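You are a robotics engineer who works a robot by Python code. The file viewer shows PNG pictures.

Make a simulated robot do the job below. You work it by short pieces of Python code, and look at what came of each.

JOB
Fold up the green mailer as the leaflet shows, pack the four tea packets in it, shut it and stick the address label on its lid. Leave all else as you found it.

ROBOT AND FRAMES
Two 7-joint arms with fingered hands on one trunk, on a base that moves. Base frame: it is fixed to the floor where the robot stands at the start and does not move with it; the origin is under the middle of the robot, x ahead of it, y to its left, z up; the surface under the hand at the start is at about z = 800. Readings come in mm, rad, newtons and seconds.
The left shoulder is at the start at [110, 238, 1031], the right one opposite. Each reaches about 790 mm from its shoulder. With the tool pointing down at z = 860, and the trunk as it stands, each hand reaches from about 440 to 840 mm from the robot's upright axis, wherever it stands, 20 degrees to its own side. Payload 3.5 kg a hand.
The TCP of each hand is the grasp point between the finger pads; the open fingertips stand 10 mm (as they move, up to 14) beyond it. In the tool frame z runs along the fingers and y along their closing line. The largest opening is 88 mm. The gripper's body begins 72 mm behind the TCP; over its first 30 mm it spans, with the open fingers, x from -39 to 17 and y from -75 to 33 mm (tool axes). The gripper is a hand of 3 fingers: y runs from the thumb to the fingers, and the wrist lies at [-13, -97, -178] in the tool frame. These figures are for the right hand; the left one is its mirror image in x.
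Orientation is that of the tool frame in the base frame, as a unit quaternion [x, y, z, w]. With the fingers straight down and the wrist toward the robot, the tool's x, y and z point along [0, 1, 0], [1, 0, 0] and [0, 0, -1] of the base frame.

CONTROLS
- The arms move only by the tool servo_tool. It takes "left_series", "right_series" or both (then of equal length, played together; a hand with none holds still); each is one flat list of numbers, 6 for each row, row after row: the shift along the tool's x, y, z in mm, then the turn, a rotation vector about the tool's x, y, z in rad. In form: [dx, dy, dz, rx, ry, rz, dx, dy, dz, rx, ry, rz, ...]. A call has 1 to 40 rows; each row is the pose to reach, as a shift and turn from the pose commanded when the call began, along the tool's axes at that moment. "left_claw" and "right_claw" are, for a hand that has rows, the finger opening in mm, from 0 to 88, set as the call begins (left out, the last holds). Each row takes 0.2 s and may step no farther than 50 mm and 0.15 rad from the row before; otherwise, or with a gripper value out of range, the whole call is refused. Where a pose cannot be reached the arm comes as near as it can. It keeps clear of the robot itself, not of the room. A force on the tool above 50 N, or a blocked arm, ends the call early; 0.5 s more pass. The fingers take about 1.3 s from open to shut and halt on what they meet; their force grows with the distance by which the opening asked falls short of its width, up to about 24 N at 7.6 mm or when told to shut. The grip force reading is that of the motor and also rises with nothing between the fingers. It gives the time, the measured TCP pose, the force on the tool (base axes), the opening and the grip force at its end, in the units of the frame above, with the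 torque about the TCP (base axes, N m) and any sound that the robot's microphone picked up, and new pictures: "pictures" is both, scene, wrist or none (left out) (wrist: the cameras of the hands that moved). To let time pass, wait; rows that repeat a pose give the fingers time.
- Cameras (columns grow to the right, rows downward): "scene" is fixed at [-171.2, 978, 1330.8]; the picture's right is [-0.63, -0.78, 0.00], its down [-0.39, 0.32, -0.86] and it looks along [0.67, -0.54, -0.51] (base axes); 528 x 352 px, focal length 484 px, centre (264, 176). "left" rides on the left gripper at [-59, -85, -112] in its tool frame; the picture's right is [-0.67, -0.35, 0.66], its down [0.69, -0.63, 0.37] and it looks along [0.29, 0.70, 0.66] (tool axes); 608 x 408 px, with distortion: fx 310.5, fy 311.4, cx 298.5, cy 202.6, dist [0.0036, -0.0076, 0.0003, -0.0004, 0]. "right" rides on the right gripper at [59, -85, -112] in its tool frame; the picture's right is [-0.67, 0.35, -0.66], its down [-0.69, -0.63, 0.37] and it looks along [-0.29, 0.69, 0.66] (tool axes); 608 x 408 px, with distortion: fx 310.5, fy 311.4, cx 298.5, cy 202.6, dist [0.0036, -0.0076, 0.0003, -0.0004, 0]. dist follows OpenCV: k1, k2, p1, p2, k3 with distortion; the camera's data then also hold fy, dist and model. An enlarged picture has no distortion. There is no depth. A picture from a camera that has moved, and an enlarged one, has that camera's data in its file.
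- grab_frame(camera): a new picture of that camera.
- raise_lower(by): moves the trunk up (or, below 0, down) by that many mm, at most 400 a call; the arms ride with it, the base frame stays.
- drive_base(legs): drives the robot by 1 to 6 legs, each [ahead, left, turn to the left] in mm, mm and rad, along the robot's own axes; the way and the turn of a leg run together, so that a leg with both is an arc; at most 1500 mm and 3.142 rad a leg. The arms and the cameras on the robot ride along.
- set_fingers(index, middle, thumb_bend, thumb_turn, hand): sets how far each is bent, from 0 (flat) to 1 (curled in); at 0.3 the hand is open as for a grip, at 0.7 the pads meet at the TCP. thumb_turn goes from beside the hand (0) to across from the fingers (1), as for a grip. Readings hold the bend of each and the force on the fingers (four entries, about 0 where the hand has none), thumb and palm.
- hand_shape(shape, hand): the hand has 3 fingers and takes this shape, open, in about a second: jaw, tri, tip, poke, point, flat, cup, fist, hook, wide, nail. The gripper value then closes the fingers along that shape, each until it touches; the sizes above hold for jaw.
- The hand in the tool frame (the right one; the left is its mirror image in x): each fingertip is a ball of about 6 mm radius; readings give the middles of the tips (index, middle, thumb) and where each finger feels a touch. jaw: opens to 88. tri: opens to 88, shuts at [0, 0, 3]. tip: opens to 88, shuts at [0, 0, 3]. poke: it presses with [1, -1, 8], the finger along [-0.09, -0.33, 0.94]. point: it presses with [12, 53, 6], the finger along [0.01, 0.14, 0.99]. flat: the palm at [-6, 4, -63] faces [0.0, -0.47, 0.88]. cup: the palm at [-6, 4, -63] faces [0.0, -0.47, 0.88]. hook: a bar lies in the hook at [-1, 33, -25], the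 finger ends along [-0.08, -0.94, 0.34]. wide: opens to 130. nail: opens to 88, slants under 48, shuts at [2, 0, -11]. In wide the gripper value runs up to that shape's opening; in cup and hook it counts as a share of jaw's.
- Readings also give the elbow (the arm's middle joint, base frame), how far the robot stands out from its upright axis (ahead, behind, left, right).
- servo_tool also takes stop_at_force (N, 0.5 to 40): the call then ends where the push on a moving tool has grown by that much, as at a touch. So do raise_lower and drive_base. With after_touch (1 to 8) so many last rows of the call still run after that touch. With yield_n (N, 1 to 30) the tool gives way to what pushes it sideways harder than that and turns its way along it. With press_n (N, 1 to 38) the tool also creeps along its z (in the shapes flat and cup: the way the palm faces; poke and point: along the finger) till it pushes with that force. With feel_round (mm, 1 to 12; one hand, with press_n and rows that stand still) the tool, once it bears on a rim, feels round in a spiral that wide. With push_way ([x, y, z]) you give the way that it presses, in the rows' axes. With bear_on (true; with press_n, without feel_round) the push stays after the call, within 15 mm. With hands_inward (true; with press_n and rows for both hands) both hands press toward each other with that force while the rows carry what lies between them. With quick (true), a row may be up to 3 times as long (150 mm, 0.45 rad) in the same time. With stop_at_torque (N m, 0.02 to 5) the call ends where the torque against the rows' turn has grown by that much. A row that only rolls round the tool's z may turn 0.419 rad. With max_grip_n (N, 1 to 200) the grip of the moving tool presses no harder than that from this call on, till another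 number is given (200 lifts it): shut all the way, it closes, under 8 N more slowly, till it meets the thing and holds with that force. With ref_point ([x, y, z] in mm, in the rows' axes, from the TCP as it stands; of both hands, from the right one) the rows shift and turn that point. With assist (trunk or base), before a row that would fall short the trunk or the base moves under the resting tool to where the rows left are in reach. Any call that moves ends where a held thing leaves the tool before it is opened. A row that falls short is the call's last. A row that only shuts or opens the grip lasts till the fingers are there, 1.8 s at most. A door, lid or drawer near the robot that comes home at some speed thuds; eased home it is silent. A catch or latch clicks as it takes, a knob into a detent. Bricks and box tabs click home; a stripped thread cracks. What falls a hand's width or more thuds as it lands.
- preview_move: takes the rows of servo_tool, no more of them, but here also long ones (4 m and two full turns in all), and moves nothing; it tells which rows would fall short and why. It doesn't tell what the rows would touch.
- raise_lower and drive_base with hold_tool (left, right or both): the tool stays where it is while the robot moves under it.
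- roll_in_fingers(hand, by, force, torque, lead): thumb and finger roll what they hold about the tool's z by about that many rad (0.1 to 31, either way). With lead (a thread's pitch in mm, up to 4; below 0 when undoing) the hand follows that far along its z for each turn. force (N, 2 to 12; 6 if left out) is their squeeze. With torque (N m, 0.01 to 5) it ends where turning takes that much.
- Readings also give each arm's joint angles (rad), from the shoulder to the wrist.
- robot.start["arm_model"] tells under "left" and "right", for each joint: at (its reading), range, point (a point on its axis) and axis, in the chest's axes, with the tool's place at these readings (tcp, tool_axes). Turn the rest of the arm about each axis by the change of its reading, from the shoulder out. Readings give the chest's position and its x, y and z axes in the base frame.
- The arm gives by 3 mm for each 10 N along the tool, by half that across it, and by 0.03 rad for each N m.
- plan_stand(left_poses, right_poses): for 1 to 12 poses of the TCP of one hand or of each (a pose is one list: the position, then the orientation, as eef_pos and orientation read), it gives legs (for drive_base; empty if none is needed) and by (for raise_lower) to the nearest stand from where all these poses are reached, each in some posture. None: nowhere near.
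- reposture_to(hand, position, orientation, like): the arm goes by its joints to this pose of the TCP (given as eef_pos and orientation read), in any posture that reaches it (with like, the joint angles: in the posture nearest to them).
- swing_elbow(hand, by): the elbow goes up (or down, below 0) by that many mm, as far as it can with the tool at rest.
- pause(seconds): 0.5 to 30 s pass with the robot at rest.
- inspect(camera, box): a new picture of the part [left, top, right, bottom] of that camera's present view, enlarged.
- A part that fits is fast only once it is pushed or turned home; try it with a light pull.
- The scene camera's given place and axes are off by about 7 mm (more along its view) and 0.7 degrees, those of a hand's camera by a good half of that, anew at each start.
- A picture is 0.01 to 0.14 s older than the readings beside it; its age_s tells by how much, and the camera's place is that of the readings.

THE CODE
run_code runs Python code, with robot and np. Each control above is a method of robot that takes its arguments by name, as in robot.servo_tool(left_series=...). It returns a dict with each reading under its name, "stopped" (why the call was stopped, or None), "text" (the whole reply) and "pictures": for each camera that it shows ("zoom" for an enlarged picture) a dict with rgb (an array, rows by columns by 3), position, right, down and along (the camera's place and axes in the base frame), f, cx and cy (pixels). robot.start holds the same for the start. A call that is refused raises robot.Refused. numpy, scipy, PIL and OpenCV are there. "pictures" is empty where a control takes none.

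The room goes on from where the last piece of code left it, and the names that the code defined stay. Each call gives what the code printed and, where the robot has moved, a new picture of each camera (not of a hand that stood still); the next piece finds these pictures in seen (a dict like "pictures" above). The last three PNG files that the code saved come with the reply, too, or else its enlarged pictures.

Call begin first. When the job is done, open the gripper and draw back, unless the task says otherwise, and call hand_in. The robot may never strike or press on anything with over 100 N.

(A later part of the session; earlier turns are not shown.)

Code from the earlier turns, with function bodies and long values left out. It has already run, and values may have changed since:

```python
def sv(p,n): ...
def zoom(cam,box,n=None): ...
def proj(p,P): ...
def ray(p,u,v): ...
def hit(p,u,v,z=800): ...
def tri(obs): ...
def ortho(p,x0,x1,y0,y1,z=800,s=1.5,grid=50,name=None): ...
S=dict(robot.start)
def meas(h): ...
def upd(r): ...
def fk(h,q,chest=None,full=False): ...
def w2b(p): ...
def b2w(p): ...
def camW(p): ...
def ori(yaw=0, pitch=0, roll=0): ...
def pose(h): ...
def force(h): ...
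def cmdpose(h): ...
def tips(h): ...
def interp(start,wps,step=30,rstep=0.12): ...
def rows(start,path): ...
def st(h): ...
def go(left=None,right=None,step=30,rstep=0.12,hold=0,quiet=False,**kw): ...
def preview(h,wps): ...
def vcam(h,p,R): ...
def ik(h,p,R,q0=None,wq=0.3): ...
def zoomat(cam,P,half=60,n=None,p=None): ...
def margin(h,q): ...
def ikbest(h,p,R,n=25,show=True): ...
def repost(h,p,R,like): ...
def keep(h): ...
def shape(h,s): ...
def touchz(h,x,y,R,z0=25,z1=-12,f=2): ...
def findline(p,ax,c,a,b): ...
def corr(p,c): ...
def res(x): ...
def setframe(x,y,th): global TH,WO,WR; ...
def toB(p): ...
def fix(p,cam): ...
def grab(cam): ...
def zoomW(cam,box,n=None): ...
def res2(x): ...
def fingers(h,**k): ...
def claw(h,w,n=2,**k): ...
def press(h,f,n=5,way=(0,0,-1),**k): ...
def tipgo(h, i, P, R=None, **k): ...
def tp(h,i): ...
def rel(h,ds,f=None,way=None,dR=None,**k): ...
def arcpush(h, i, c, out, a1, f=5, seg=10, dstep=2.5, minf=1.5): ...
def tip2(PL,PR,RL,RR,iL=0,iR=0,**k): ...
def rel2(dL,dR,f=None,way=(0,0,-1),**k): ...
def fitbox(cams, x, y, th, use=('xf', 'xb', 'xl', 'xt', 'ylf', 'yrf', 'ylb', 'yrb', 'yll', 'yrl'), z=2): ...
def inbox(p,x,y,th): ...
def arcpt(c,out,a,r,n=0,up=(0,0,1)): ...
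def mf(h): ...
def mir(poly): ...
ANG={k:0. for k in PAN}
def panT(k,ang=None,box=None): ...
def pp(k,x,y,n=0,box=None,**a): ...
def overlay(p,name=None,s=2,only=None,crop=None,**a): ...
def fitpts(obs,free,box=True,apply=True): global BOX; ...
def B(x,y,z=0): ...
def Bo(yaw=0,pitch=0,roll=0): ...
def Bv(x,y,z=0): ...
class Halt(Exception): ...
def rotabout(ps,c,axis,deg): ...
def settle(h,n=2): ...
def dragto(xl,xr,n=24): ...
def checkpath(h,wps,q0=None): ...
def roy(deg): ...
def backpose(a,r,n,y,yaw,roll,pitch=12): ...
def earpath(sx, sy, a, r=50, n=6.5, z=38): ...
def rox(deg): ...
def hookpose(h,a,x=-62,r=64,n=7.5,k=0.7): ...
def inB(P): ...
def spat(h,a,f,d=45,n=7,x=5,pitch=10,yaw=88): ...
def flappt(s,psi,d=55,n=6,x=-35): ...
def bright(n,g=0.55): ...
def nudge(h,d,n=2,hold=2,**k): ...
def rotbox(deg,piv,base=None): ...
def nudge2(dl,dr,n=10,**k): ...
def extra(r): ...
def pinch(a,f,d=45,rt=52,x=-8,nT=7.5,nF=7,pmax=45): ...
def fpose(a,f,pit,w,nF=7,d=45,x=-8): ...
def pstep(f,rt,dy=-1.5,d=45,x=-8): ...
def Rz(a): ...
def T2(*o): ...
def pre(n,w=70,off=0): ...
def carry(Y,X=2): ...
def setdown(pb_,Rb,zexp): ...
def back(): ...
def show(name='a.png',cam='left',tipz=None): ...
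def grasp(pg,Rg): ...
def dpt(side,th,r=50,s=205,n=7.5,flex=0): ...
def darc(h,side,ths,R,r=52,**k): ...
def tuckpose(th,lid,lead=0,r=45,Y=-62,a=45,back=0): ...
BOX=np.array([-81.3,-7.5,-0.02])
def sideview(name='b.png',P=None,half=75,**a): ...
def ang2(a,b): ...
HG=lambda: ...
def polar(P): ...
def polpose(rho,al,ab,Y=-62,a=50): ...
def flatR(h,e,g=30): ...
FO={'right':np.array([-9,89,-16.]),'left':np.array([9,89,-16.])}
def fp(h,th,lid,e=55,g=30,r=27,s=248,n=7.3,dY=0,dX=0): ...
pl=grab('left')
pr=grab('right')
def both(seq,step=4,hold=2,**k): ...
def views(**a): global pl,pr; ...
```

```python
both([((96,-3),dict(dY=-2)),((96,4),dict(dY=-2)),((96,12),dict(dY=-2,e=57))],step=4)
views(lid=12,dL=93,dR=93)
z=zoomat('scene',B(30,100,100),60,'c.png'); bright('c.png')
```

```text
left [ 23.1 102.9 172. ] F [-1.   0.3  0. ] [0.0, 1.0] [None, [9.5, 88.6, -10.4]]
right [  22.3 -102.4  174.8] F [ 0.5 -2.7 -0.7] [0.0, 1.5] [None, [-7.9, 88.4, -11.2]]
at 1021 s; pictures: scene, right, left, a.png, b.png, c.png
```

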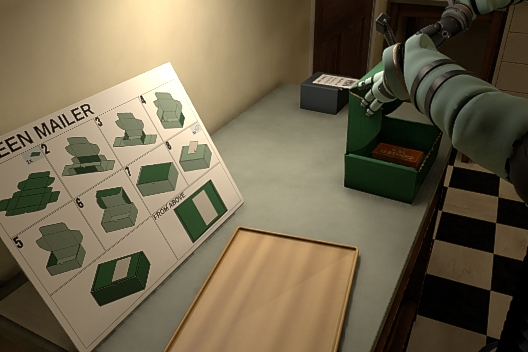

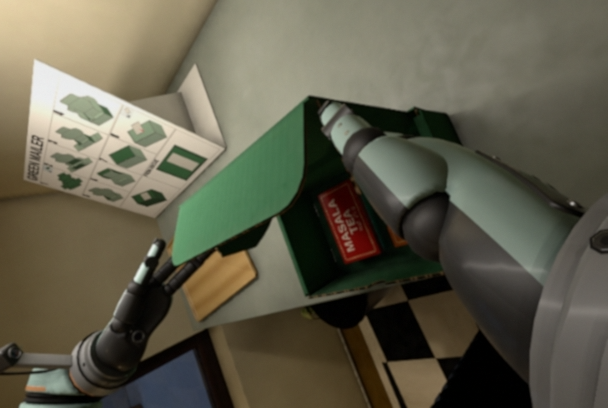

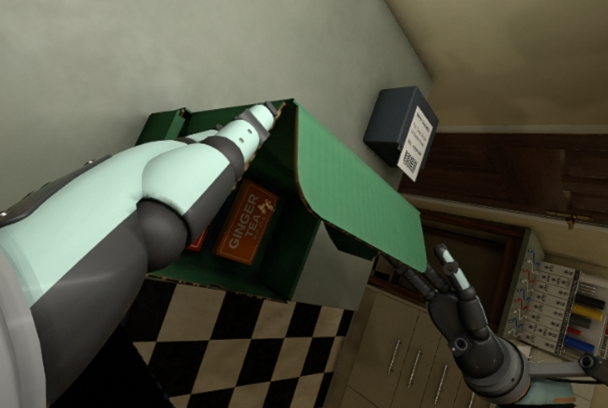

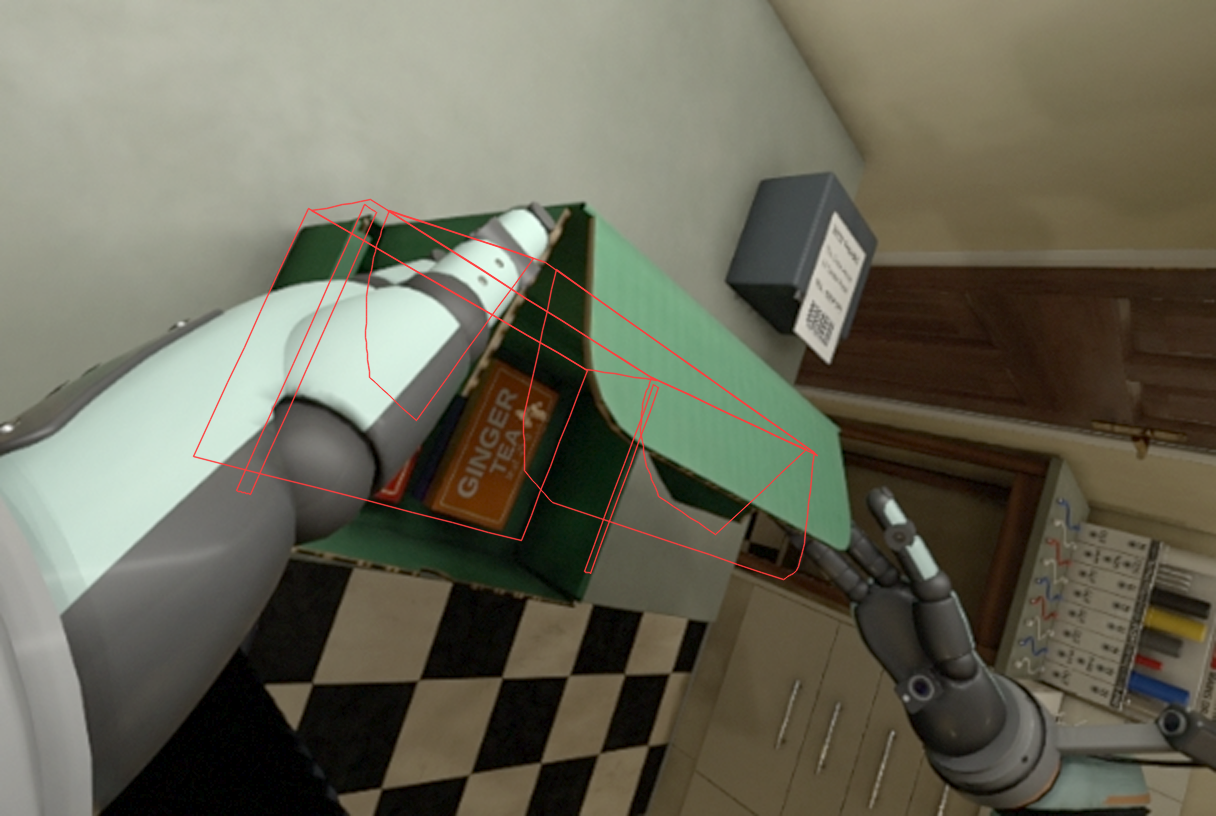

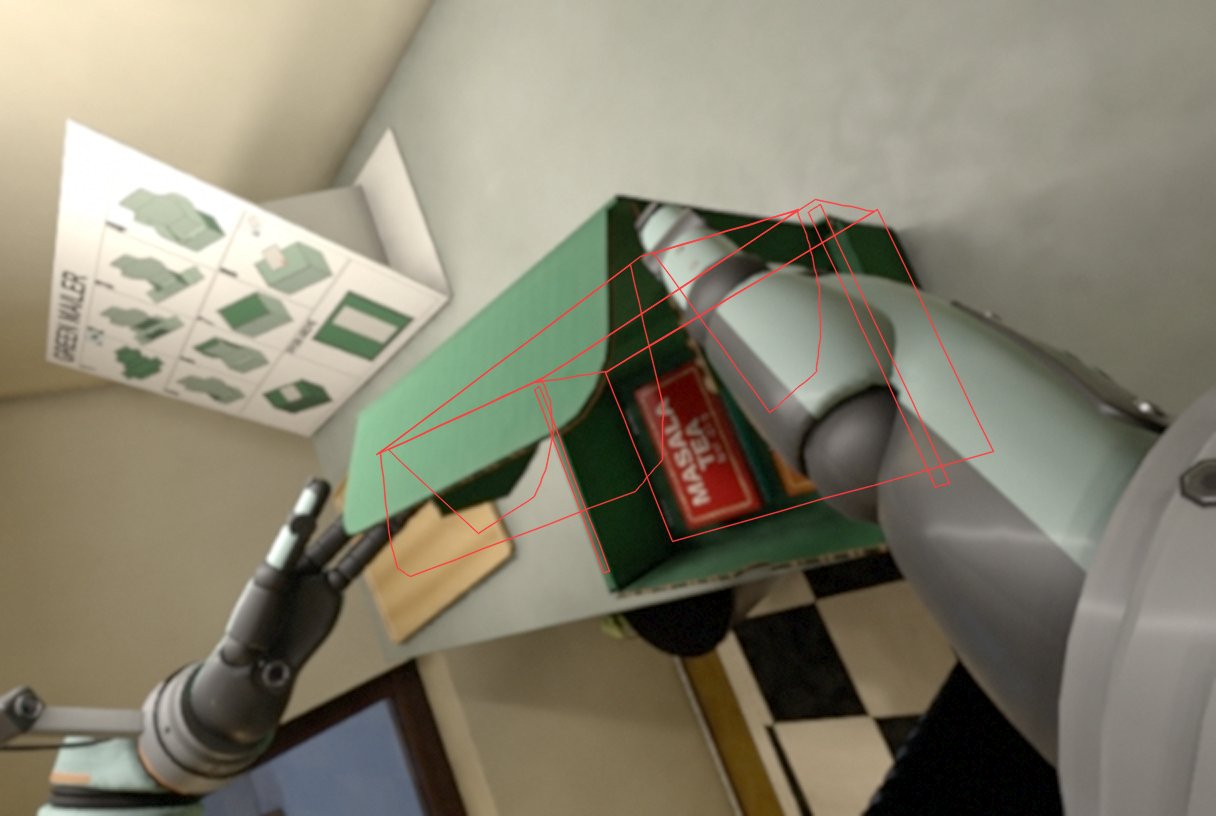

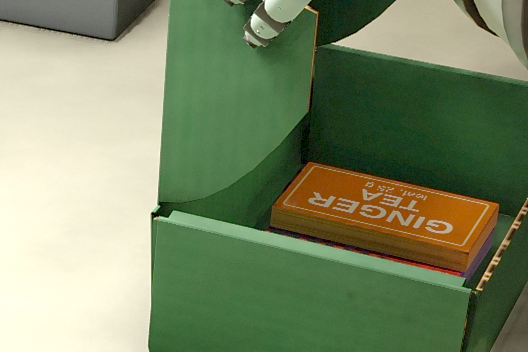

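```python
pL,RL_=pose('left'); pR,RR_=pose('right')
go(left=(pL+Bv(0,70,0),RL_),right=(pR+Bv(0,-70,0),RR_),step=8,hold=1)
shape('left','jaw'); shape('right','jaw')
go(left=[(B(-30,210,215),Bo(-75,30,0)),(B(-55,210,175),Bo(-70,10,0))],right=[(B(-30,-210,215),Bo(75,30,0)),(B(-55,-210,175),Bo(70,10,0))],step=25,rstep=0.1,left_claw=48,right_claw=48)
BOX=BOX+[-10,0,0]; ANG.update(lid=-3,dL=68,dR=68)
pl=grab('left'); overlay(pl,'a.png'); pr=grab('right'); overlay(pr,'b.png');
```

```text
left p [-93.  152.9 251.5] z [-0.05 -1.    0.03] y [ 0.54 -0.05 -0.84] F [-0.5 -0.7 -0.1] w 0.0 ff [0.0, 0.0, 0.0, 0.0, 0.0, 0.1] flat q [1.2, 1.61, -0.87, 2.03, 2.64, -0.77, 1.82]
right p [-103.5 -165.4  251.6] z [0.01 1.   0.04] y [ 0.55  0.03 -0.84] F [-0.4 -0.8  0.6] w 0.1 ff [0.1, 0.1, 0.0, 0.0, 0.0, 0.0] flat q [1.21, 1.68, -0.91, 2.11, 2.62, -0.67, 1.81]
left jaw [[-5.1, 51.0, 1.5], [10.1, 50.5, 3.3], [-9.7, -43.8, 4.5]] [0.29, 0.29, 0.32, 0.9]
right jaw [[5.1, 50.1, 2.0], [-9.2, 52.9, 3.3], [8.6, -43.1, 3.1]] [0.3, 0.28, 0.33, 0.88]
left p [-130.8  203.6  175.2] z [ 0.06 -0.16 -0.99] y [ 0.31 -0.93  0.17] F [ 1.   0.2 -0.2] w 47.1 ff [0.0, 0.0, 0.1, 0.1, 0.1, 0.1] jaw q [0.86, 1.4, -0.33, 2.06, 2.31, -1.3, -0.1]
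right p [-140.5 -217.8  177. ] z [ 0.07  0.16 -0.98] y [0.37 0.91 0.18] F [-0.2 -0.3  0.3] w 48.3 ff [0.0, 0.0, 0.0, 0.1, 0.0, 0.0] jaw q [0.78, 1.44, -0.26, 2.11, 2.29, -1.26, -0.06]
at 1033 s; pictures: scene, right, left, a.png, b.png
```

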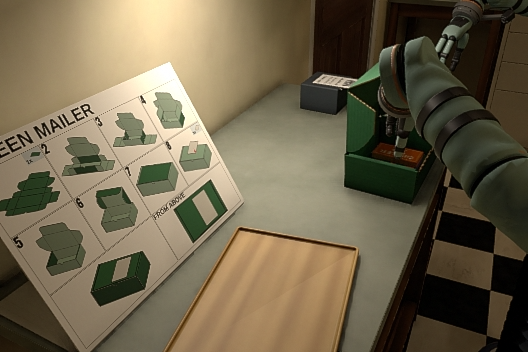

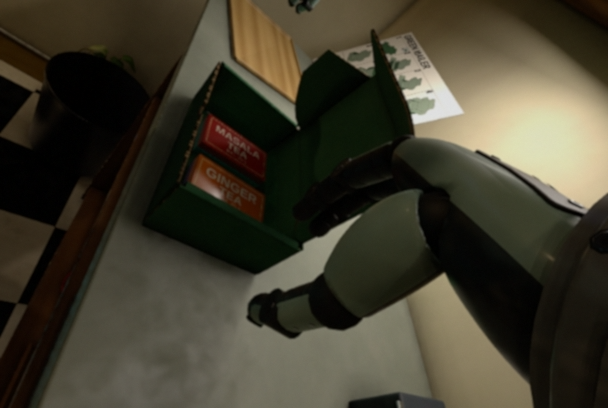

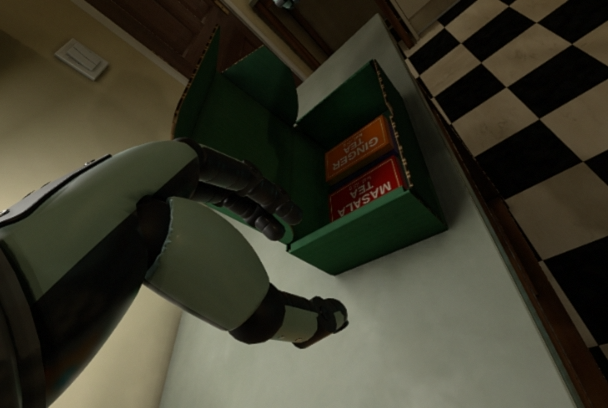

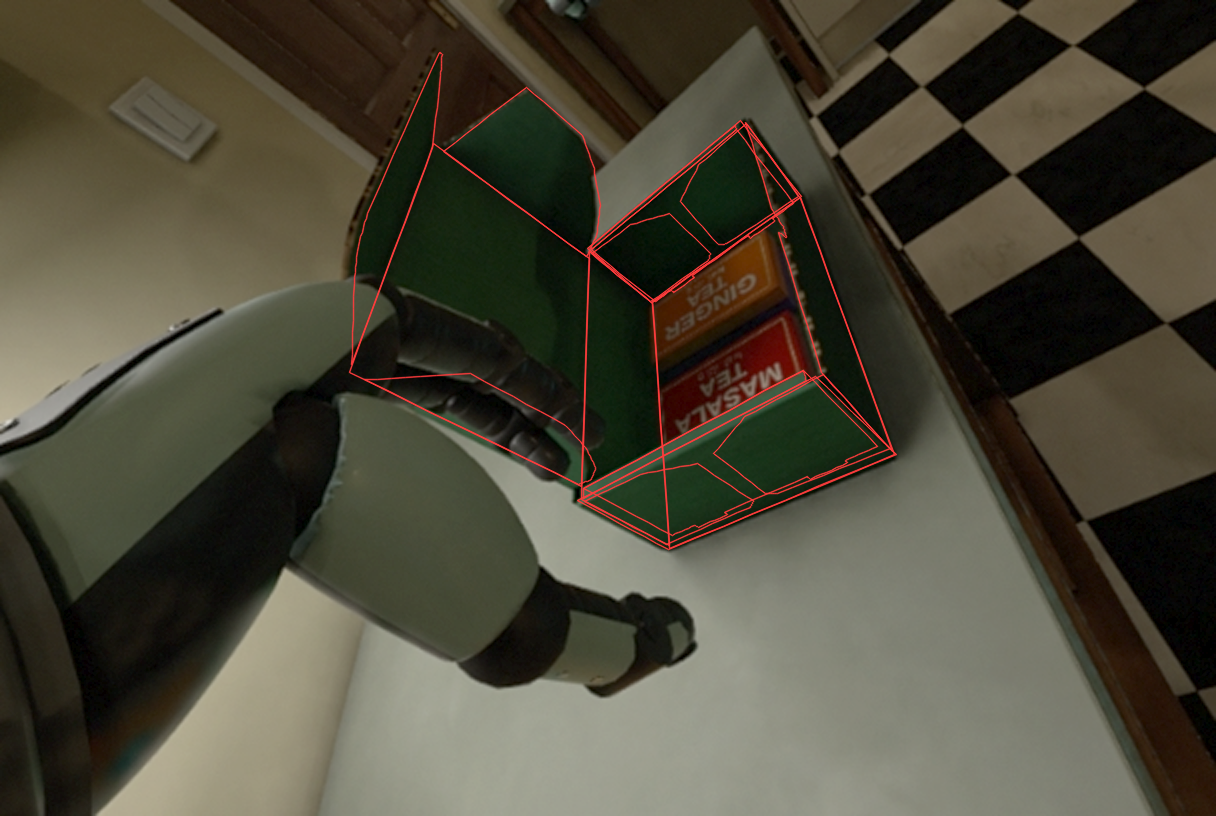

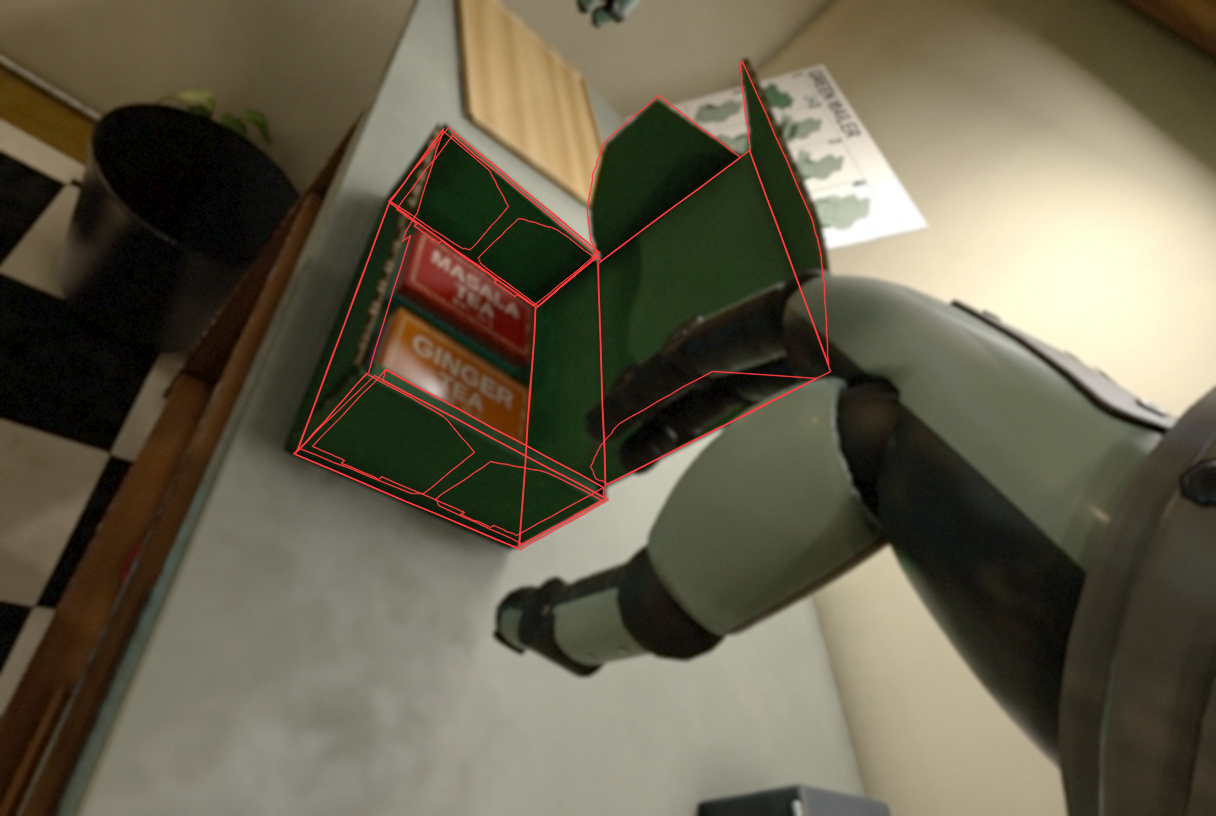

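```python
fitpts([(pl,2,'base',-69,112,896,457),(pl,2,'base',69,112,666,550),(pl,2,'base',-69,-112,801,196),(pl,2,'dR',247,-165.5,527,87),(pl,2,'tuck',336,-91,436,50),
 (pr,2,'base',-69,-112,287,449),(pr,2,'base',69,-112,514,548),(pr,2,'base',-69,112,388,201),(pr,2,'dL',247,165.5,659,98),(pr,2,'tuck',336,91,746,60)],['lid','tuck'])
print(S['right_fingertips'],S['left_fingertips'])
def cg(h,lam,th,thd=95,out=0,up=0,rf=33,sT=97,rT=28):
    sd='L' if h=='left' else 'R'; sg=1 if h=='left' else -1
    an={'lid':lam,'tuck':th,'d'+sd:thd}
    Rl_,_=panT('lid',{**ANG,**an}); s_,Y_,n_=Rl_.T
    y=0.9*s_-sg*0.436*Y_; z=-0.436*s_-sg*0.9*Y_; R=np.c_[np.cross(y,z),y,z]
    F=pp('tuck',275.2+rf,sg*80,-7.3,**an); T=pp('d'+sd,141.6+sT,sg*(101.5+rT),-7.3,**an)
    oI=np.array([5*-sg,30,3.]); oT=np.array([0,-30,3.])
    p=F-R@oI
    p=p+Y_*((T-(p+R@oT))@Y_)       # the thumb sets the sideways place
    return p+sg*out*Y_+up*s_,R
L0=ANG['lid']
for h in ('right','left'):
    path=[cg(h,L0,62,out=70,up=10),cg(h,L0,62,up=3),cg(h,15,73),cg(h,45,75),cg(h,62,73)]
    checkpath(h,path)
    sg=1 if h=='left' else -1
    for p,R in path: print([np.round(inB(p+R@np.array(o))).tolist() for o in ([-5*sg,30,3],[0,-30,3],[13*sg,-97,-178],[-59*sg,-85,-112])])
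```

```text
fit [-91.633, -6.468, -0.039, -3.518, 62.991] res [-0.7, 0.0, 1.6, -0.9, 1.4, -0.2, 0.3, -1.3, 0.1, 0.1, 1.9, 0.1, 0.4, -0.5, 0.6, 0.1, 0.2, -1.5, 0.4, 0.7]
[[4.7, 30.5, 3.2], [-8.8, 30.5, 2.1], [-0.4, -30.6, 3.1]] [[-4.9, 29.6, 2.2], [10.8, 29.9, 2.5], [-0.2, -29.6, 2.0]]
[ -38. -175.  215.] e 0.0 m 0.03 [ 0.85  0.71 -0.05  1.39  2.83 -1.54 -0.66]
[ -36. -105.  208.] e 0.0 m 0.20 [ 0.87  0.59 -0.12  1.46  2.66 -1.38 -0.7 ]
[ -79. -103.  188.] e 0.0 m 0.25 [ 0.73  0.54 -0.04  1.65  2.62 -1.45 -0.92]
[-129. -101.  145.] e 0.0 m 0.28 [ 0.55  0.43  0.04  1.82  2.59 -1.65 -1.33]
[-146. -100.  112.] e 0.0 m 0.29 [ 0.47  0.36  0.07  1.84  2.58 -1.8  -1.59]
[[57.0, -150.0, 241.0], [58.0, -176.0, 186.0], [72.0, -368.0, 204.0], [-1.0, -304.0, 192.0]]
[[57.0, -80.0, 234.0], [57.0, -106.0, 179.0], [72.0, -298.0, 197.0], [-1.0, -234.0, 185.0]]
[[5.0, -80.0, 212.0], [23.0, -106.0, 161.0], [31.0, -298.0, 182.0], [-34.0, -234.0, 147.0]]
[[-55.0, -80.0, 160.0], [-14.0, -106.0, 125.0], [-18.0, -298.0, 147.0], [-57.0, -234.0, 84.0]]
[[-76.0, -80.0, 120.0], [-26.0, -106.0, 99.0], [-36.0, -298.0, 119.0], [-55.0, -234.0, 47.0]]
[-25. 157. 215.] e 0.0 m 0.02 [ 0.94  0.63 -0.01  1.25  2.84 -1.72 -0.58]
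[-28.  87. 208.] e 0.0 m 0.20 [ 0.94  0.51 -0.06  1.34  2.67 -1.55 -0.63]
[-72.  89. 188.] e 0.0 m 0.22 [ 0.79  0.46  0.01  1.55  2.64 -1.62 -0.84]
[-122.   91.  145.] e 0.0 m 0.22 [ 0.61  0.36  0.09  1.73  2.64 -1.84 -1.23]
[-139.   91.  112.] e 0.0 m 0.21 [ 0.53  0.3   0.12  1.76  2.65 -1.99 -1.48]
[[57.0, 150.0, 241.0], [58.0, 176.0, 186.0], [72.0, 368.0, 204.0], [-1.0, 304.0, 192.0]]
[[57.0, 80.0, 234.0], [57.0, 106.0, 179.0], [72.0, 298.0, 197.0], [-1.0, 234.0, 185.0]]
[[5.0, 80.0, 212.0], [23.0, 106.0, 161.0], [31.0, 298.0, 182.0], [-34.0, 234.0, 147.0]]
[[-55.0, 80.0, 160.0], [-14.0, 106.0, 125.0], [-18.0, 298.0, 147.0], [-57.0, 234.0, 84.0]]
[[-76.0, 80.0, 120.0], [-26.0, 106.0, 99.0], [-36.0, 298.0, 119.0], [-55.0, 234.0, 47.0]]
at 1033 s; pictures: none, as the robot has not moved
```

```python
def cboth(seq,step=4,hold=2,**k):
    go(left=[cg('left',*a,**kw) for a,kw in seq],right=[cg('right',*a,**kw) for a,kw in seq],step=step,rstep=0.06,hold=hold,quiet=True,**k)
    for h in ('left','right'): print(h,np.round(inB(tips(h)),1).tolist(),'F',np.round(force(h),1),S[h+'_finger forces'],np.round(S[h+'_joint angles'],2))
go(left=[(B(0,205,205),Bo(-80,35,0)),cg('left',L0,62,out=55,up=10)],right=[(B(0,-205,205),Bo(80,35,0)),cg('right',L0,62,out=55,up=10)],step=20,rstep=0.1,hold=1)
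cboth([((L0,62),dict(out=22,up=5))],step=8)
views()
```

```text
left p [-26.6 143.6 214.8] z [-0.07 -0.9  -0.43] y [ 0.05 -0.44  0.9 ] F [-0.1  0.4 -0.2] w 47.1 ff [0.0, 0.1, 0.0, 0.1, 0.0, 0.0] jaw q [0.93, 0.54, 0.08, 1.29, 2.74, -1.74, -0.51]
right p [ -38.1 -157.3  214.1] z [-0.01  0.9  -0.44] y [0.09 0.43 0.9 ] F [-0.4  0.3 -0.6] w 48.3 ff [0.1, 0.0, 0.0, 0.0, 0.0, 0.0] jaw q [0.85, 0.59, 0.05, 1.42, 2.7, -1.59, -0.56]
left [[58.2, 101.6, 233.7], [73.8, 101.3, 232.6], [58.7, 127.6, 180.3]] F [ 0.9 -0.   0. ] [0.0, 0.1, 0.1, 0.1, 0.1, 0.0] [ 0.93  0.47  0.05  1.33  2.64 -1.67 -0.54]
right [[56.7, -102.4, 235.7], [70.2, -103.4, 235.1], [57.6, -128.9, 180.4]] F [ 0.  -0.4 -1.2] [0.1, 0.1, 0.1, 0.0, 0.1, 0.0] [ 0.85  0.53  0.03  1.46  2.62 -1.52 -0.58]
at 1037 s; pictures: scene, right, left, a.png, b.png
```

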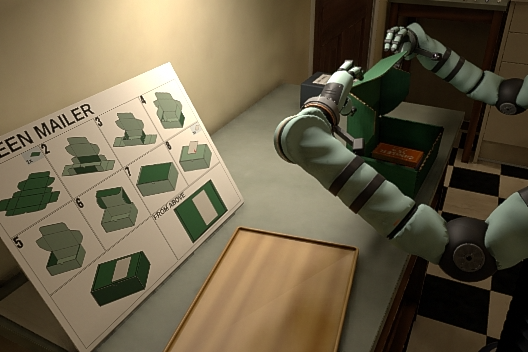

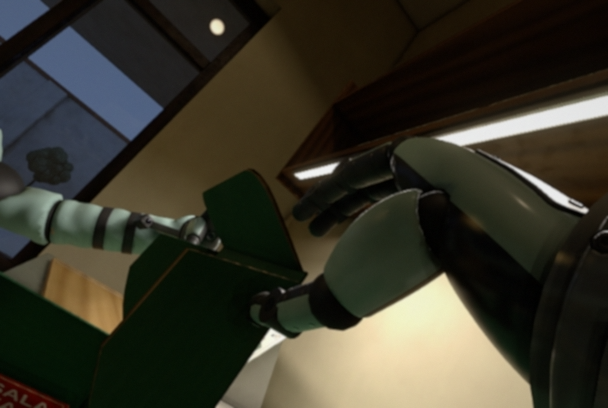

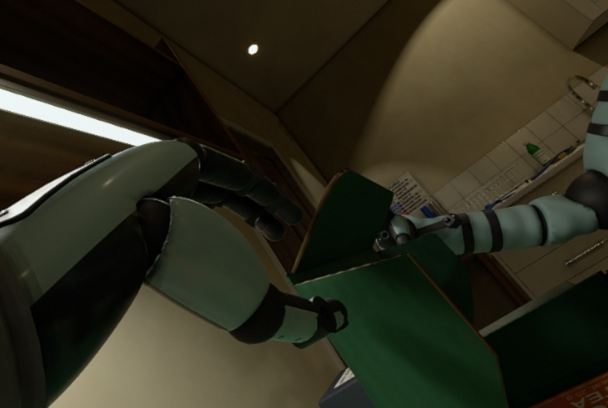

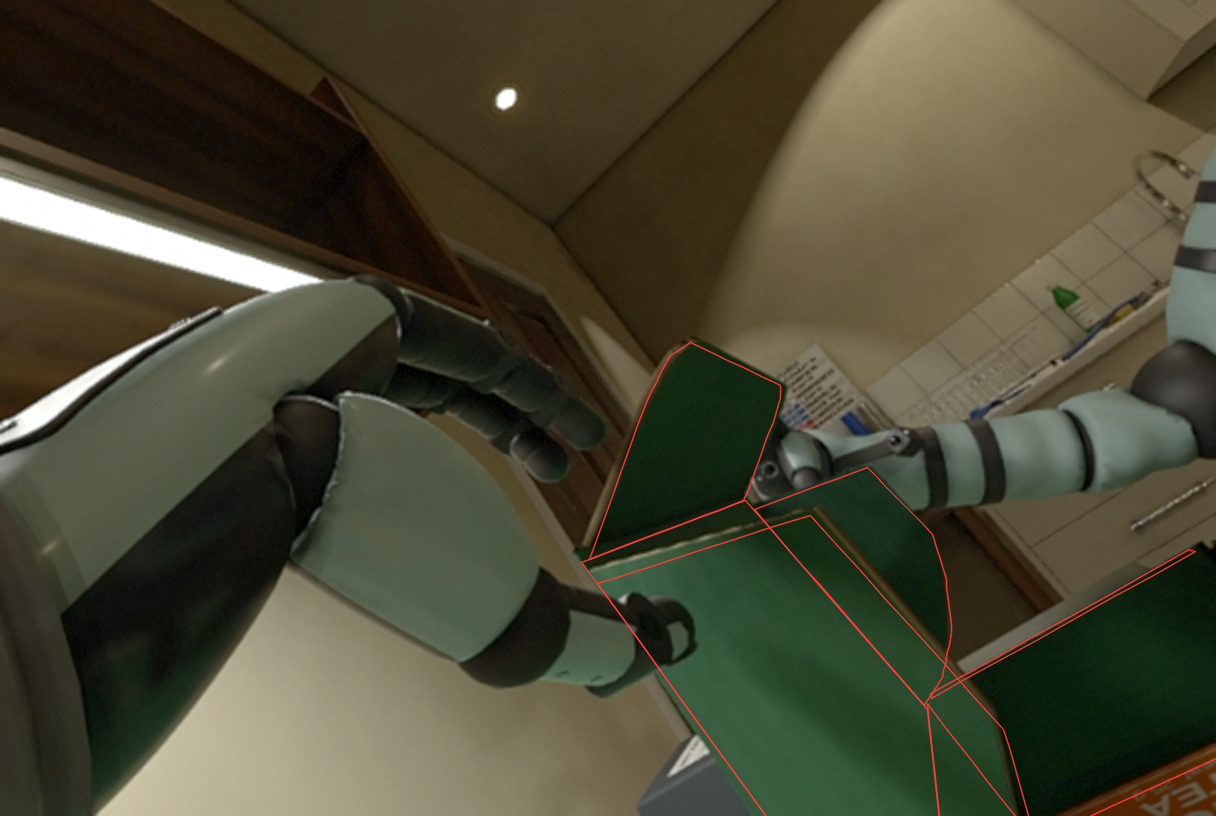

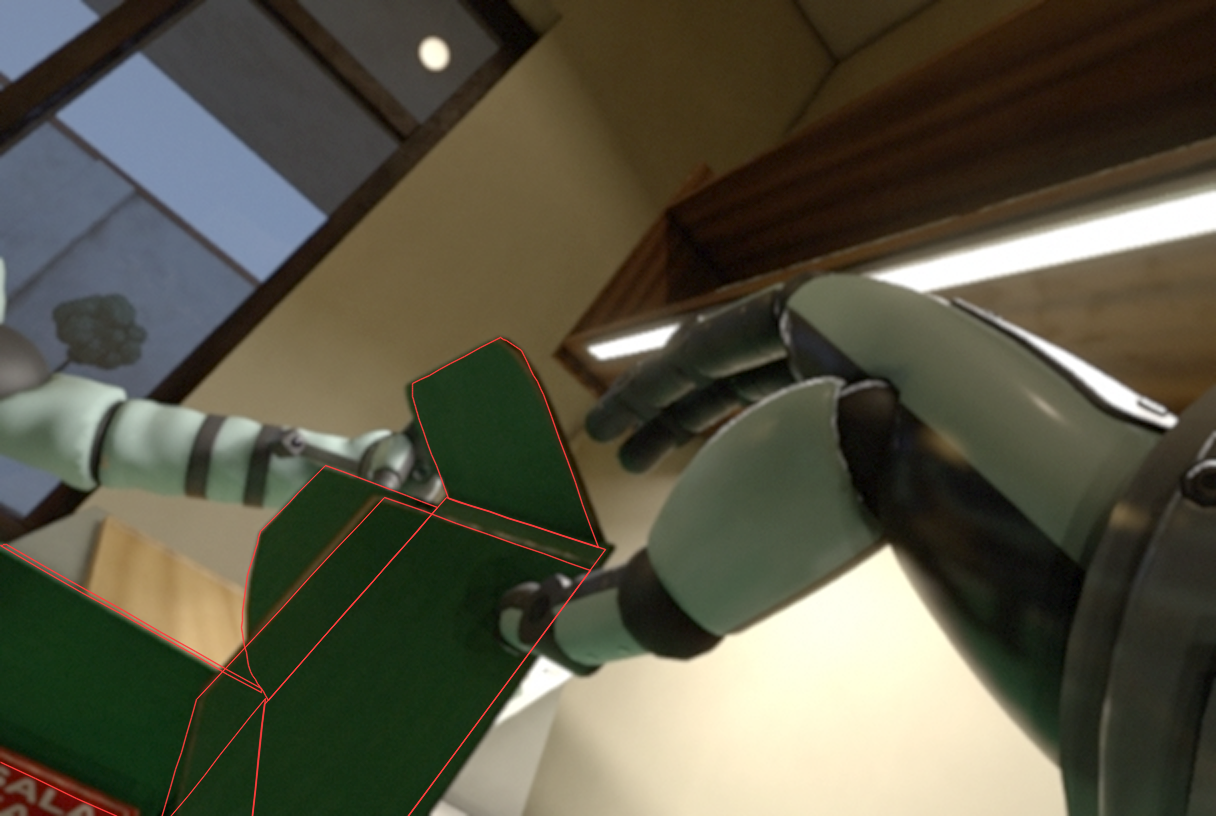

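```python
K=dict(rf=40,rT=30,thd=94)
cboth([((L0,62),dict(out=10,up=4,**K)),((L0,62),dict(out=0,up=2,**K))],step=3)
cboth([((L0,64),K),((5,67),K),((13,71),K)],step=4)
views(lid=13,tuck=71,dL=92,dR=92)
z=zoomat('scene',B(30,100,100),60,'c.png'); bright('c.png')
```

```text
left [[50.6, 82.8, 238.5], [66.3, 82.2, 237.4], [51.1, 109.7, 183.2]] F [0.2 1.3 1.1] [0.1, 0.0, 0.1, 0.1, 1.1, 0.0] [ 0.92  0.44  0.04  1.39  2.6  -1.62 -0.53]
right [[52.0, -80.9, 235.8], [65.5, -81.8, 235.3], [52.9, -109.7, 180.7]] F [ 0.6 -1.4  0.3] [0.0, 0.1, 0.0, 0.0, 1.0, 0.0] [ 0.85  0.5   0.    1.5   2.56 -1.48 -0.58]
left [[4.5, 80.1, 215.9], [19.4, 80.7, 219.5], [20.1, 107.5, 164.4]] F [0.6 1.8 0.9] [1.0, 0.0, 0.1, 0.0, 1.1, 0.0] [ 0.79  0.39  0.09  1.59  2.57 -1.68 -0.72]
right [[2.0, -80.9, 215.3], [15.9, -81.0, 219.8], [18.2, -107.2, 164.0]] F [ 0.3 -0.6  0.3] [0.4, 0.0, 0.1, 0.1, 1.3, 0.1] [ 0.72  0.45  0.06  1.68  2.54 -1.53 -0.77]
at 1043 s; pictures: scene, right, left, a.png, b.png, c.png
```

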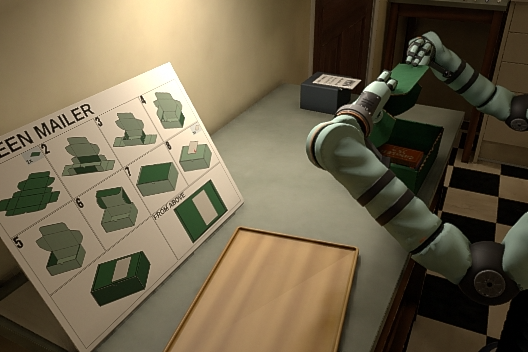

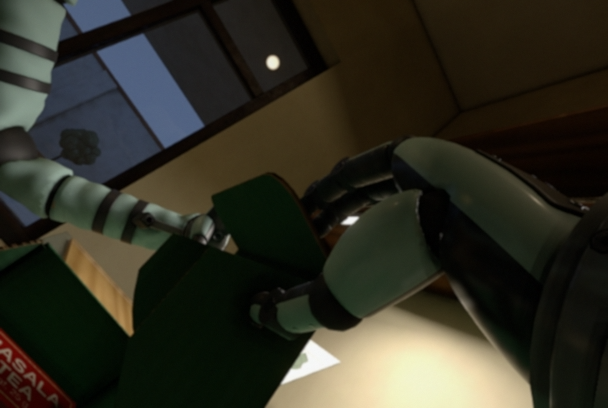

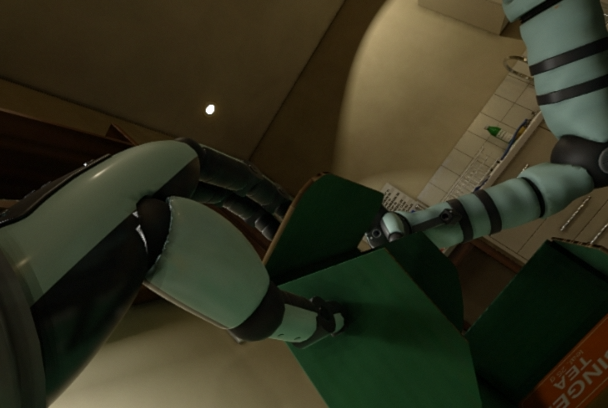

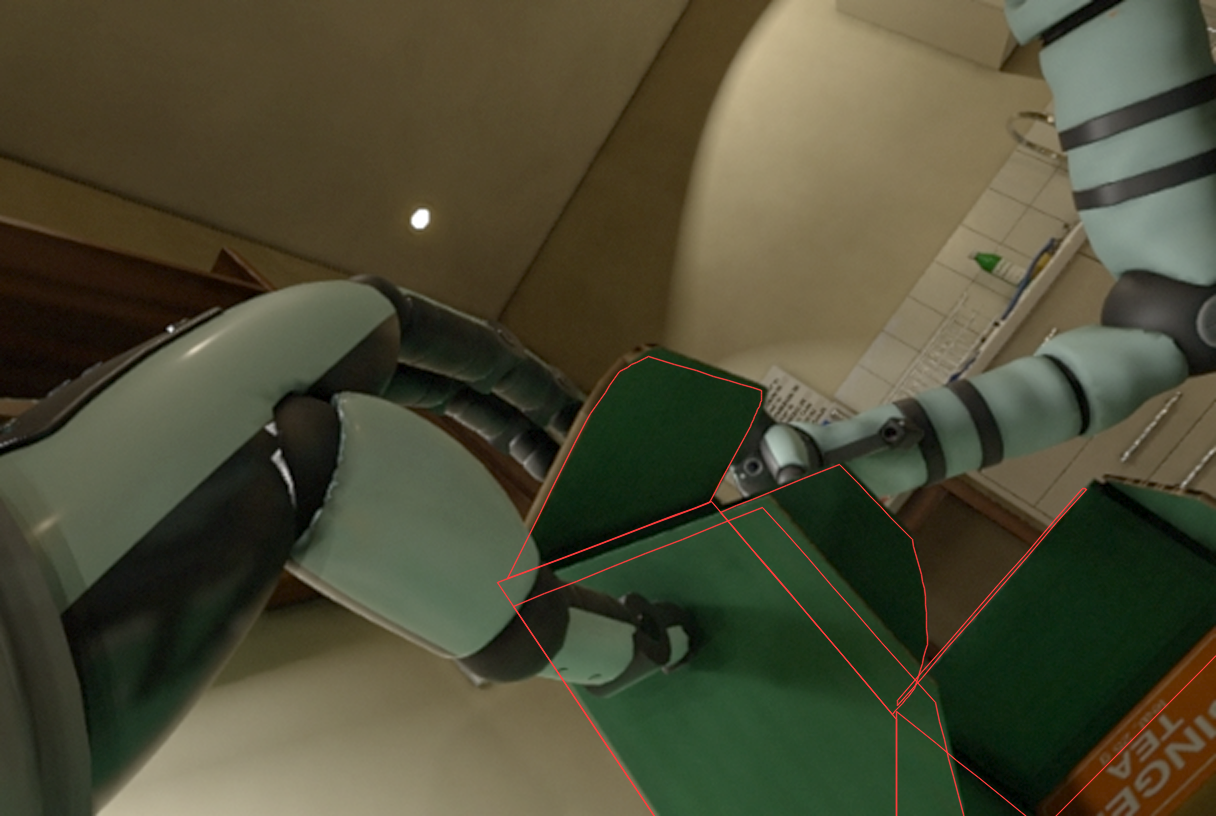

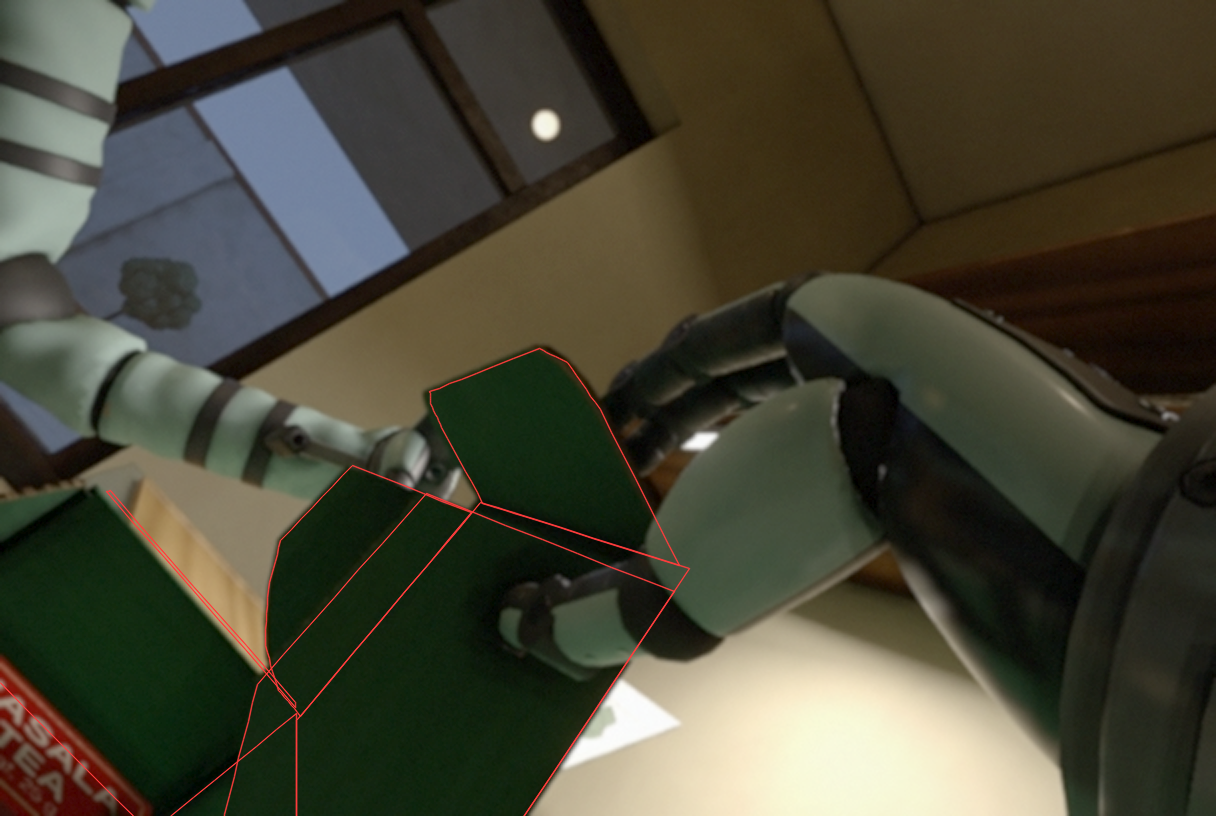

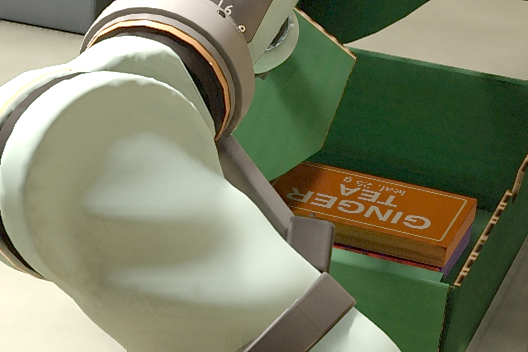

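```python
K=dict(rf=40,rT=30,thd=97)
cboth([((17,72),K),((23,74),K)],step=3,hold=1)
assert max(S['left_finger forces']+S['right_finger forces'])<5
cboth([((32,75),K)],step=3)
views(lid=32,tuck=75,dL=93,dR=93)
z=zoomat('scene',B(0,40,100),60,'c.png'); bright('c.png')
```

```text
left [[-21.5, 77.8, 200.7], [-7.5, 78.4, 206.7], [1.4, 106.1, 151.7]] F [0.2 1.1 1.6] [1.7, 0.0, 0.1, 0.1, 1.2, 0.0] [ 0.72  0.35  0.11  1.66  2.59 -1.74 -0.85]
right [[-20.6, -78.6, 201.2], [-7.9, -79.7, 206.8], [4.4, -104.9, 152.9]] F [ 0.5 -2.5  2.1] [0.3, 0.0, 0.0, 0.0, 1.5, 0.0] [ 0.66  0.41  0.08  1.74  2.55 -1.6  -0.91]
left [[-38.4, 78.5, 183.0], [-25.5, 79.0, 191.2], [-6.0, 105.2, 139.2]] F [-1.1  1.2  1.6] [2.2, 0.1, 0.0, 0.0, 1.2, 0.0] [ 0.67  0.33  0.13  1.71  2.6  -1.81 -0.98]
right [[-39.1, -79.0, 184.7], [-27.5, -80.3, 192.4], [-5.5, -107.4, 141.0]] F [ 0.1 -0.8  0.5] [0.1, 0.1, 0.0, 0.1, 1.4, 0.1] [ 0.6   0.38  0.1   1.8   2.54 -1.66 -1.04]
at 1048 s; pictures: scene, right, left, a.png, b.png, c.png
```

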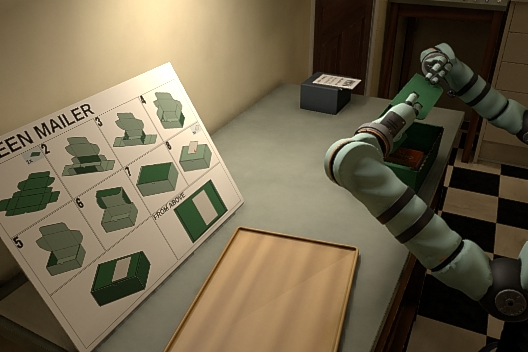

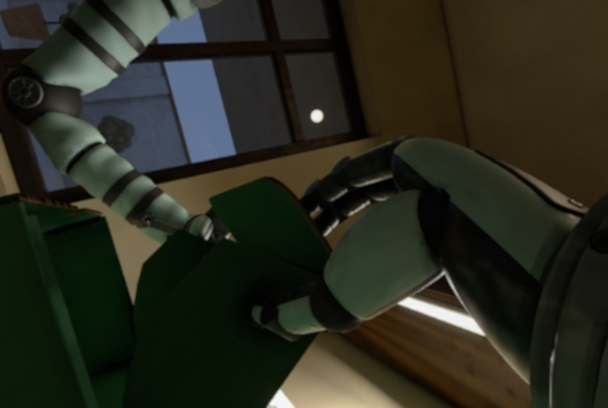

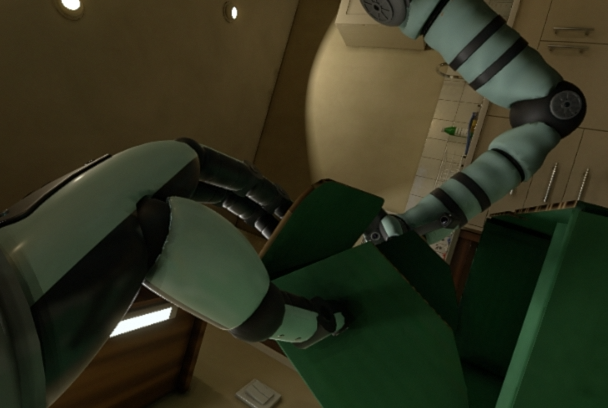

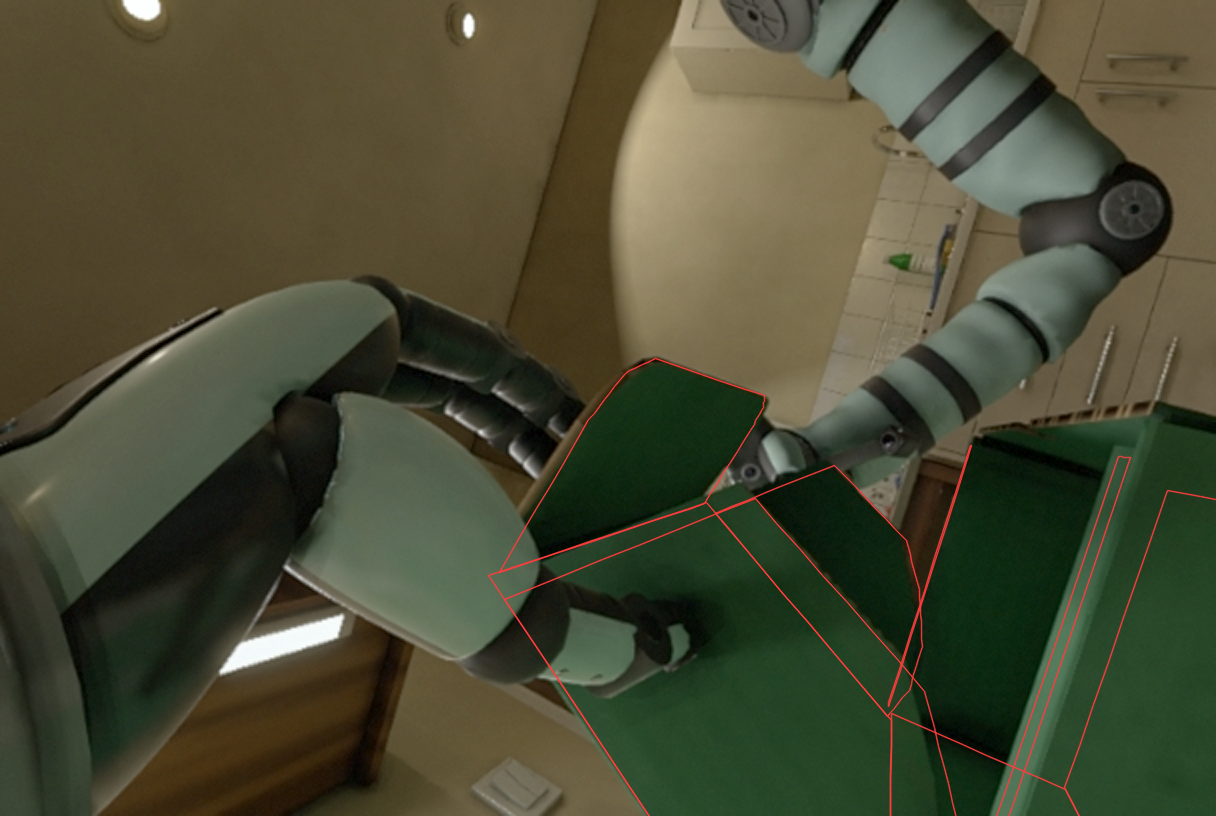

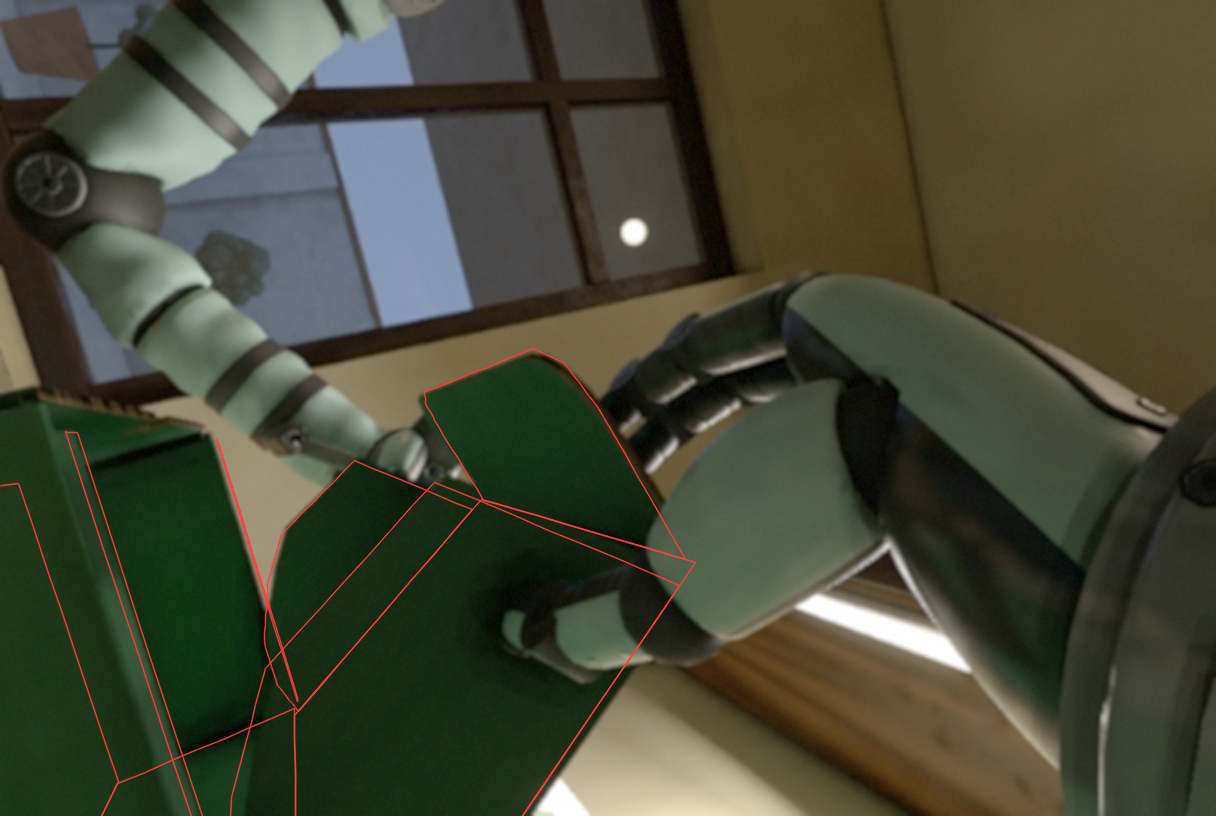

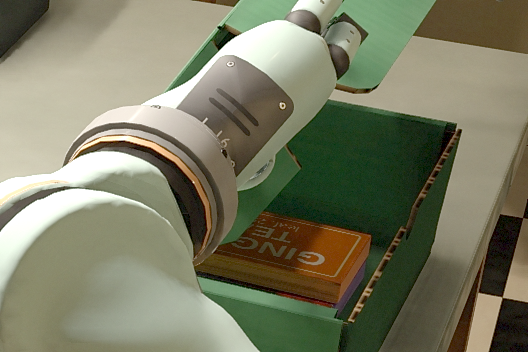

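```python
K=dict(rf=40,rT=30,thd=95)
cboth([((40,75),K),((46,74),K)],step=3,hold=1)
assert max(S['left_finger forces']+S['right_finger forces'])<6
print(np.round(b2w(S['left_elbow'])),np.round(b2w(S['right_elbow'])))
cboth([((52,73),K),((58,72),K)],step=3,hold=4)
print(np.round(b2w(S['left_elbow'])),np.round(b2w(S['right_elbow'])))
views(lid=58,tuck=72,dL=91,dR=91)
z=zoomat('scene',B(-20,40,90),60,'c.png'); bright('c.png')
```

```text
left [[-64.9, 80.7, 154.8], [-53.2, 81.8, 166.3], [-21.6, 107.2, 118.9]] F [ 0.1  1.  -0.9] [0.0, 0.0, 0.0, 0.0, 1.3, 0.0] [ 0.6   0.28  0.16  1.76  2.64 -1.95 -1.16]
right [[-60.6, -82.6, 152.7], [-50.6, -83.7, 161.5], [-25.7, -106.4, 124.0]] F [-0.2 -2.6  3. ] [1.7, 0.5, 0.1, 0.0, 1.7, 0.1] [ 0.53  0.32  0.13  1.86  2.55 -1.78 -1.22]
[-365.  302.   12.] [-389. -326.    8.]
left [[-77.3, 79.7, 126.4], [-68.1, 80.7, 140.0], [-28.5, 108.0, 100.4]] F [0.5 1.1 0.5] [0.0, 0.0, 0.0, 0.1, 1.1, 0.0] [ 0.54  0.24  0.17  1.78  2.64 -2.04 -1.34]
right [[-75.5, -81.6, 123.0], [-67.7, -82.6, 133.9], [-33.1, -105.0, 102.3]] F [-1.5 -1.2  2.1] [1.8, 0.4, 0.1, 0.0, 1.5, 0.1] [ 0.47  0.27  0.14  1.87  2.56 -1.89 -1.43]
[-380.  293.    5.] [-401. -315.   -2.]
at 1054 s; pictures: scene, right, left, a.png, b.png, c.png
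```

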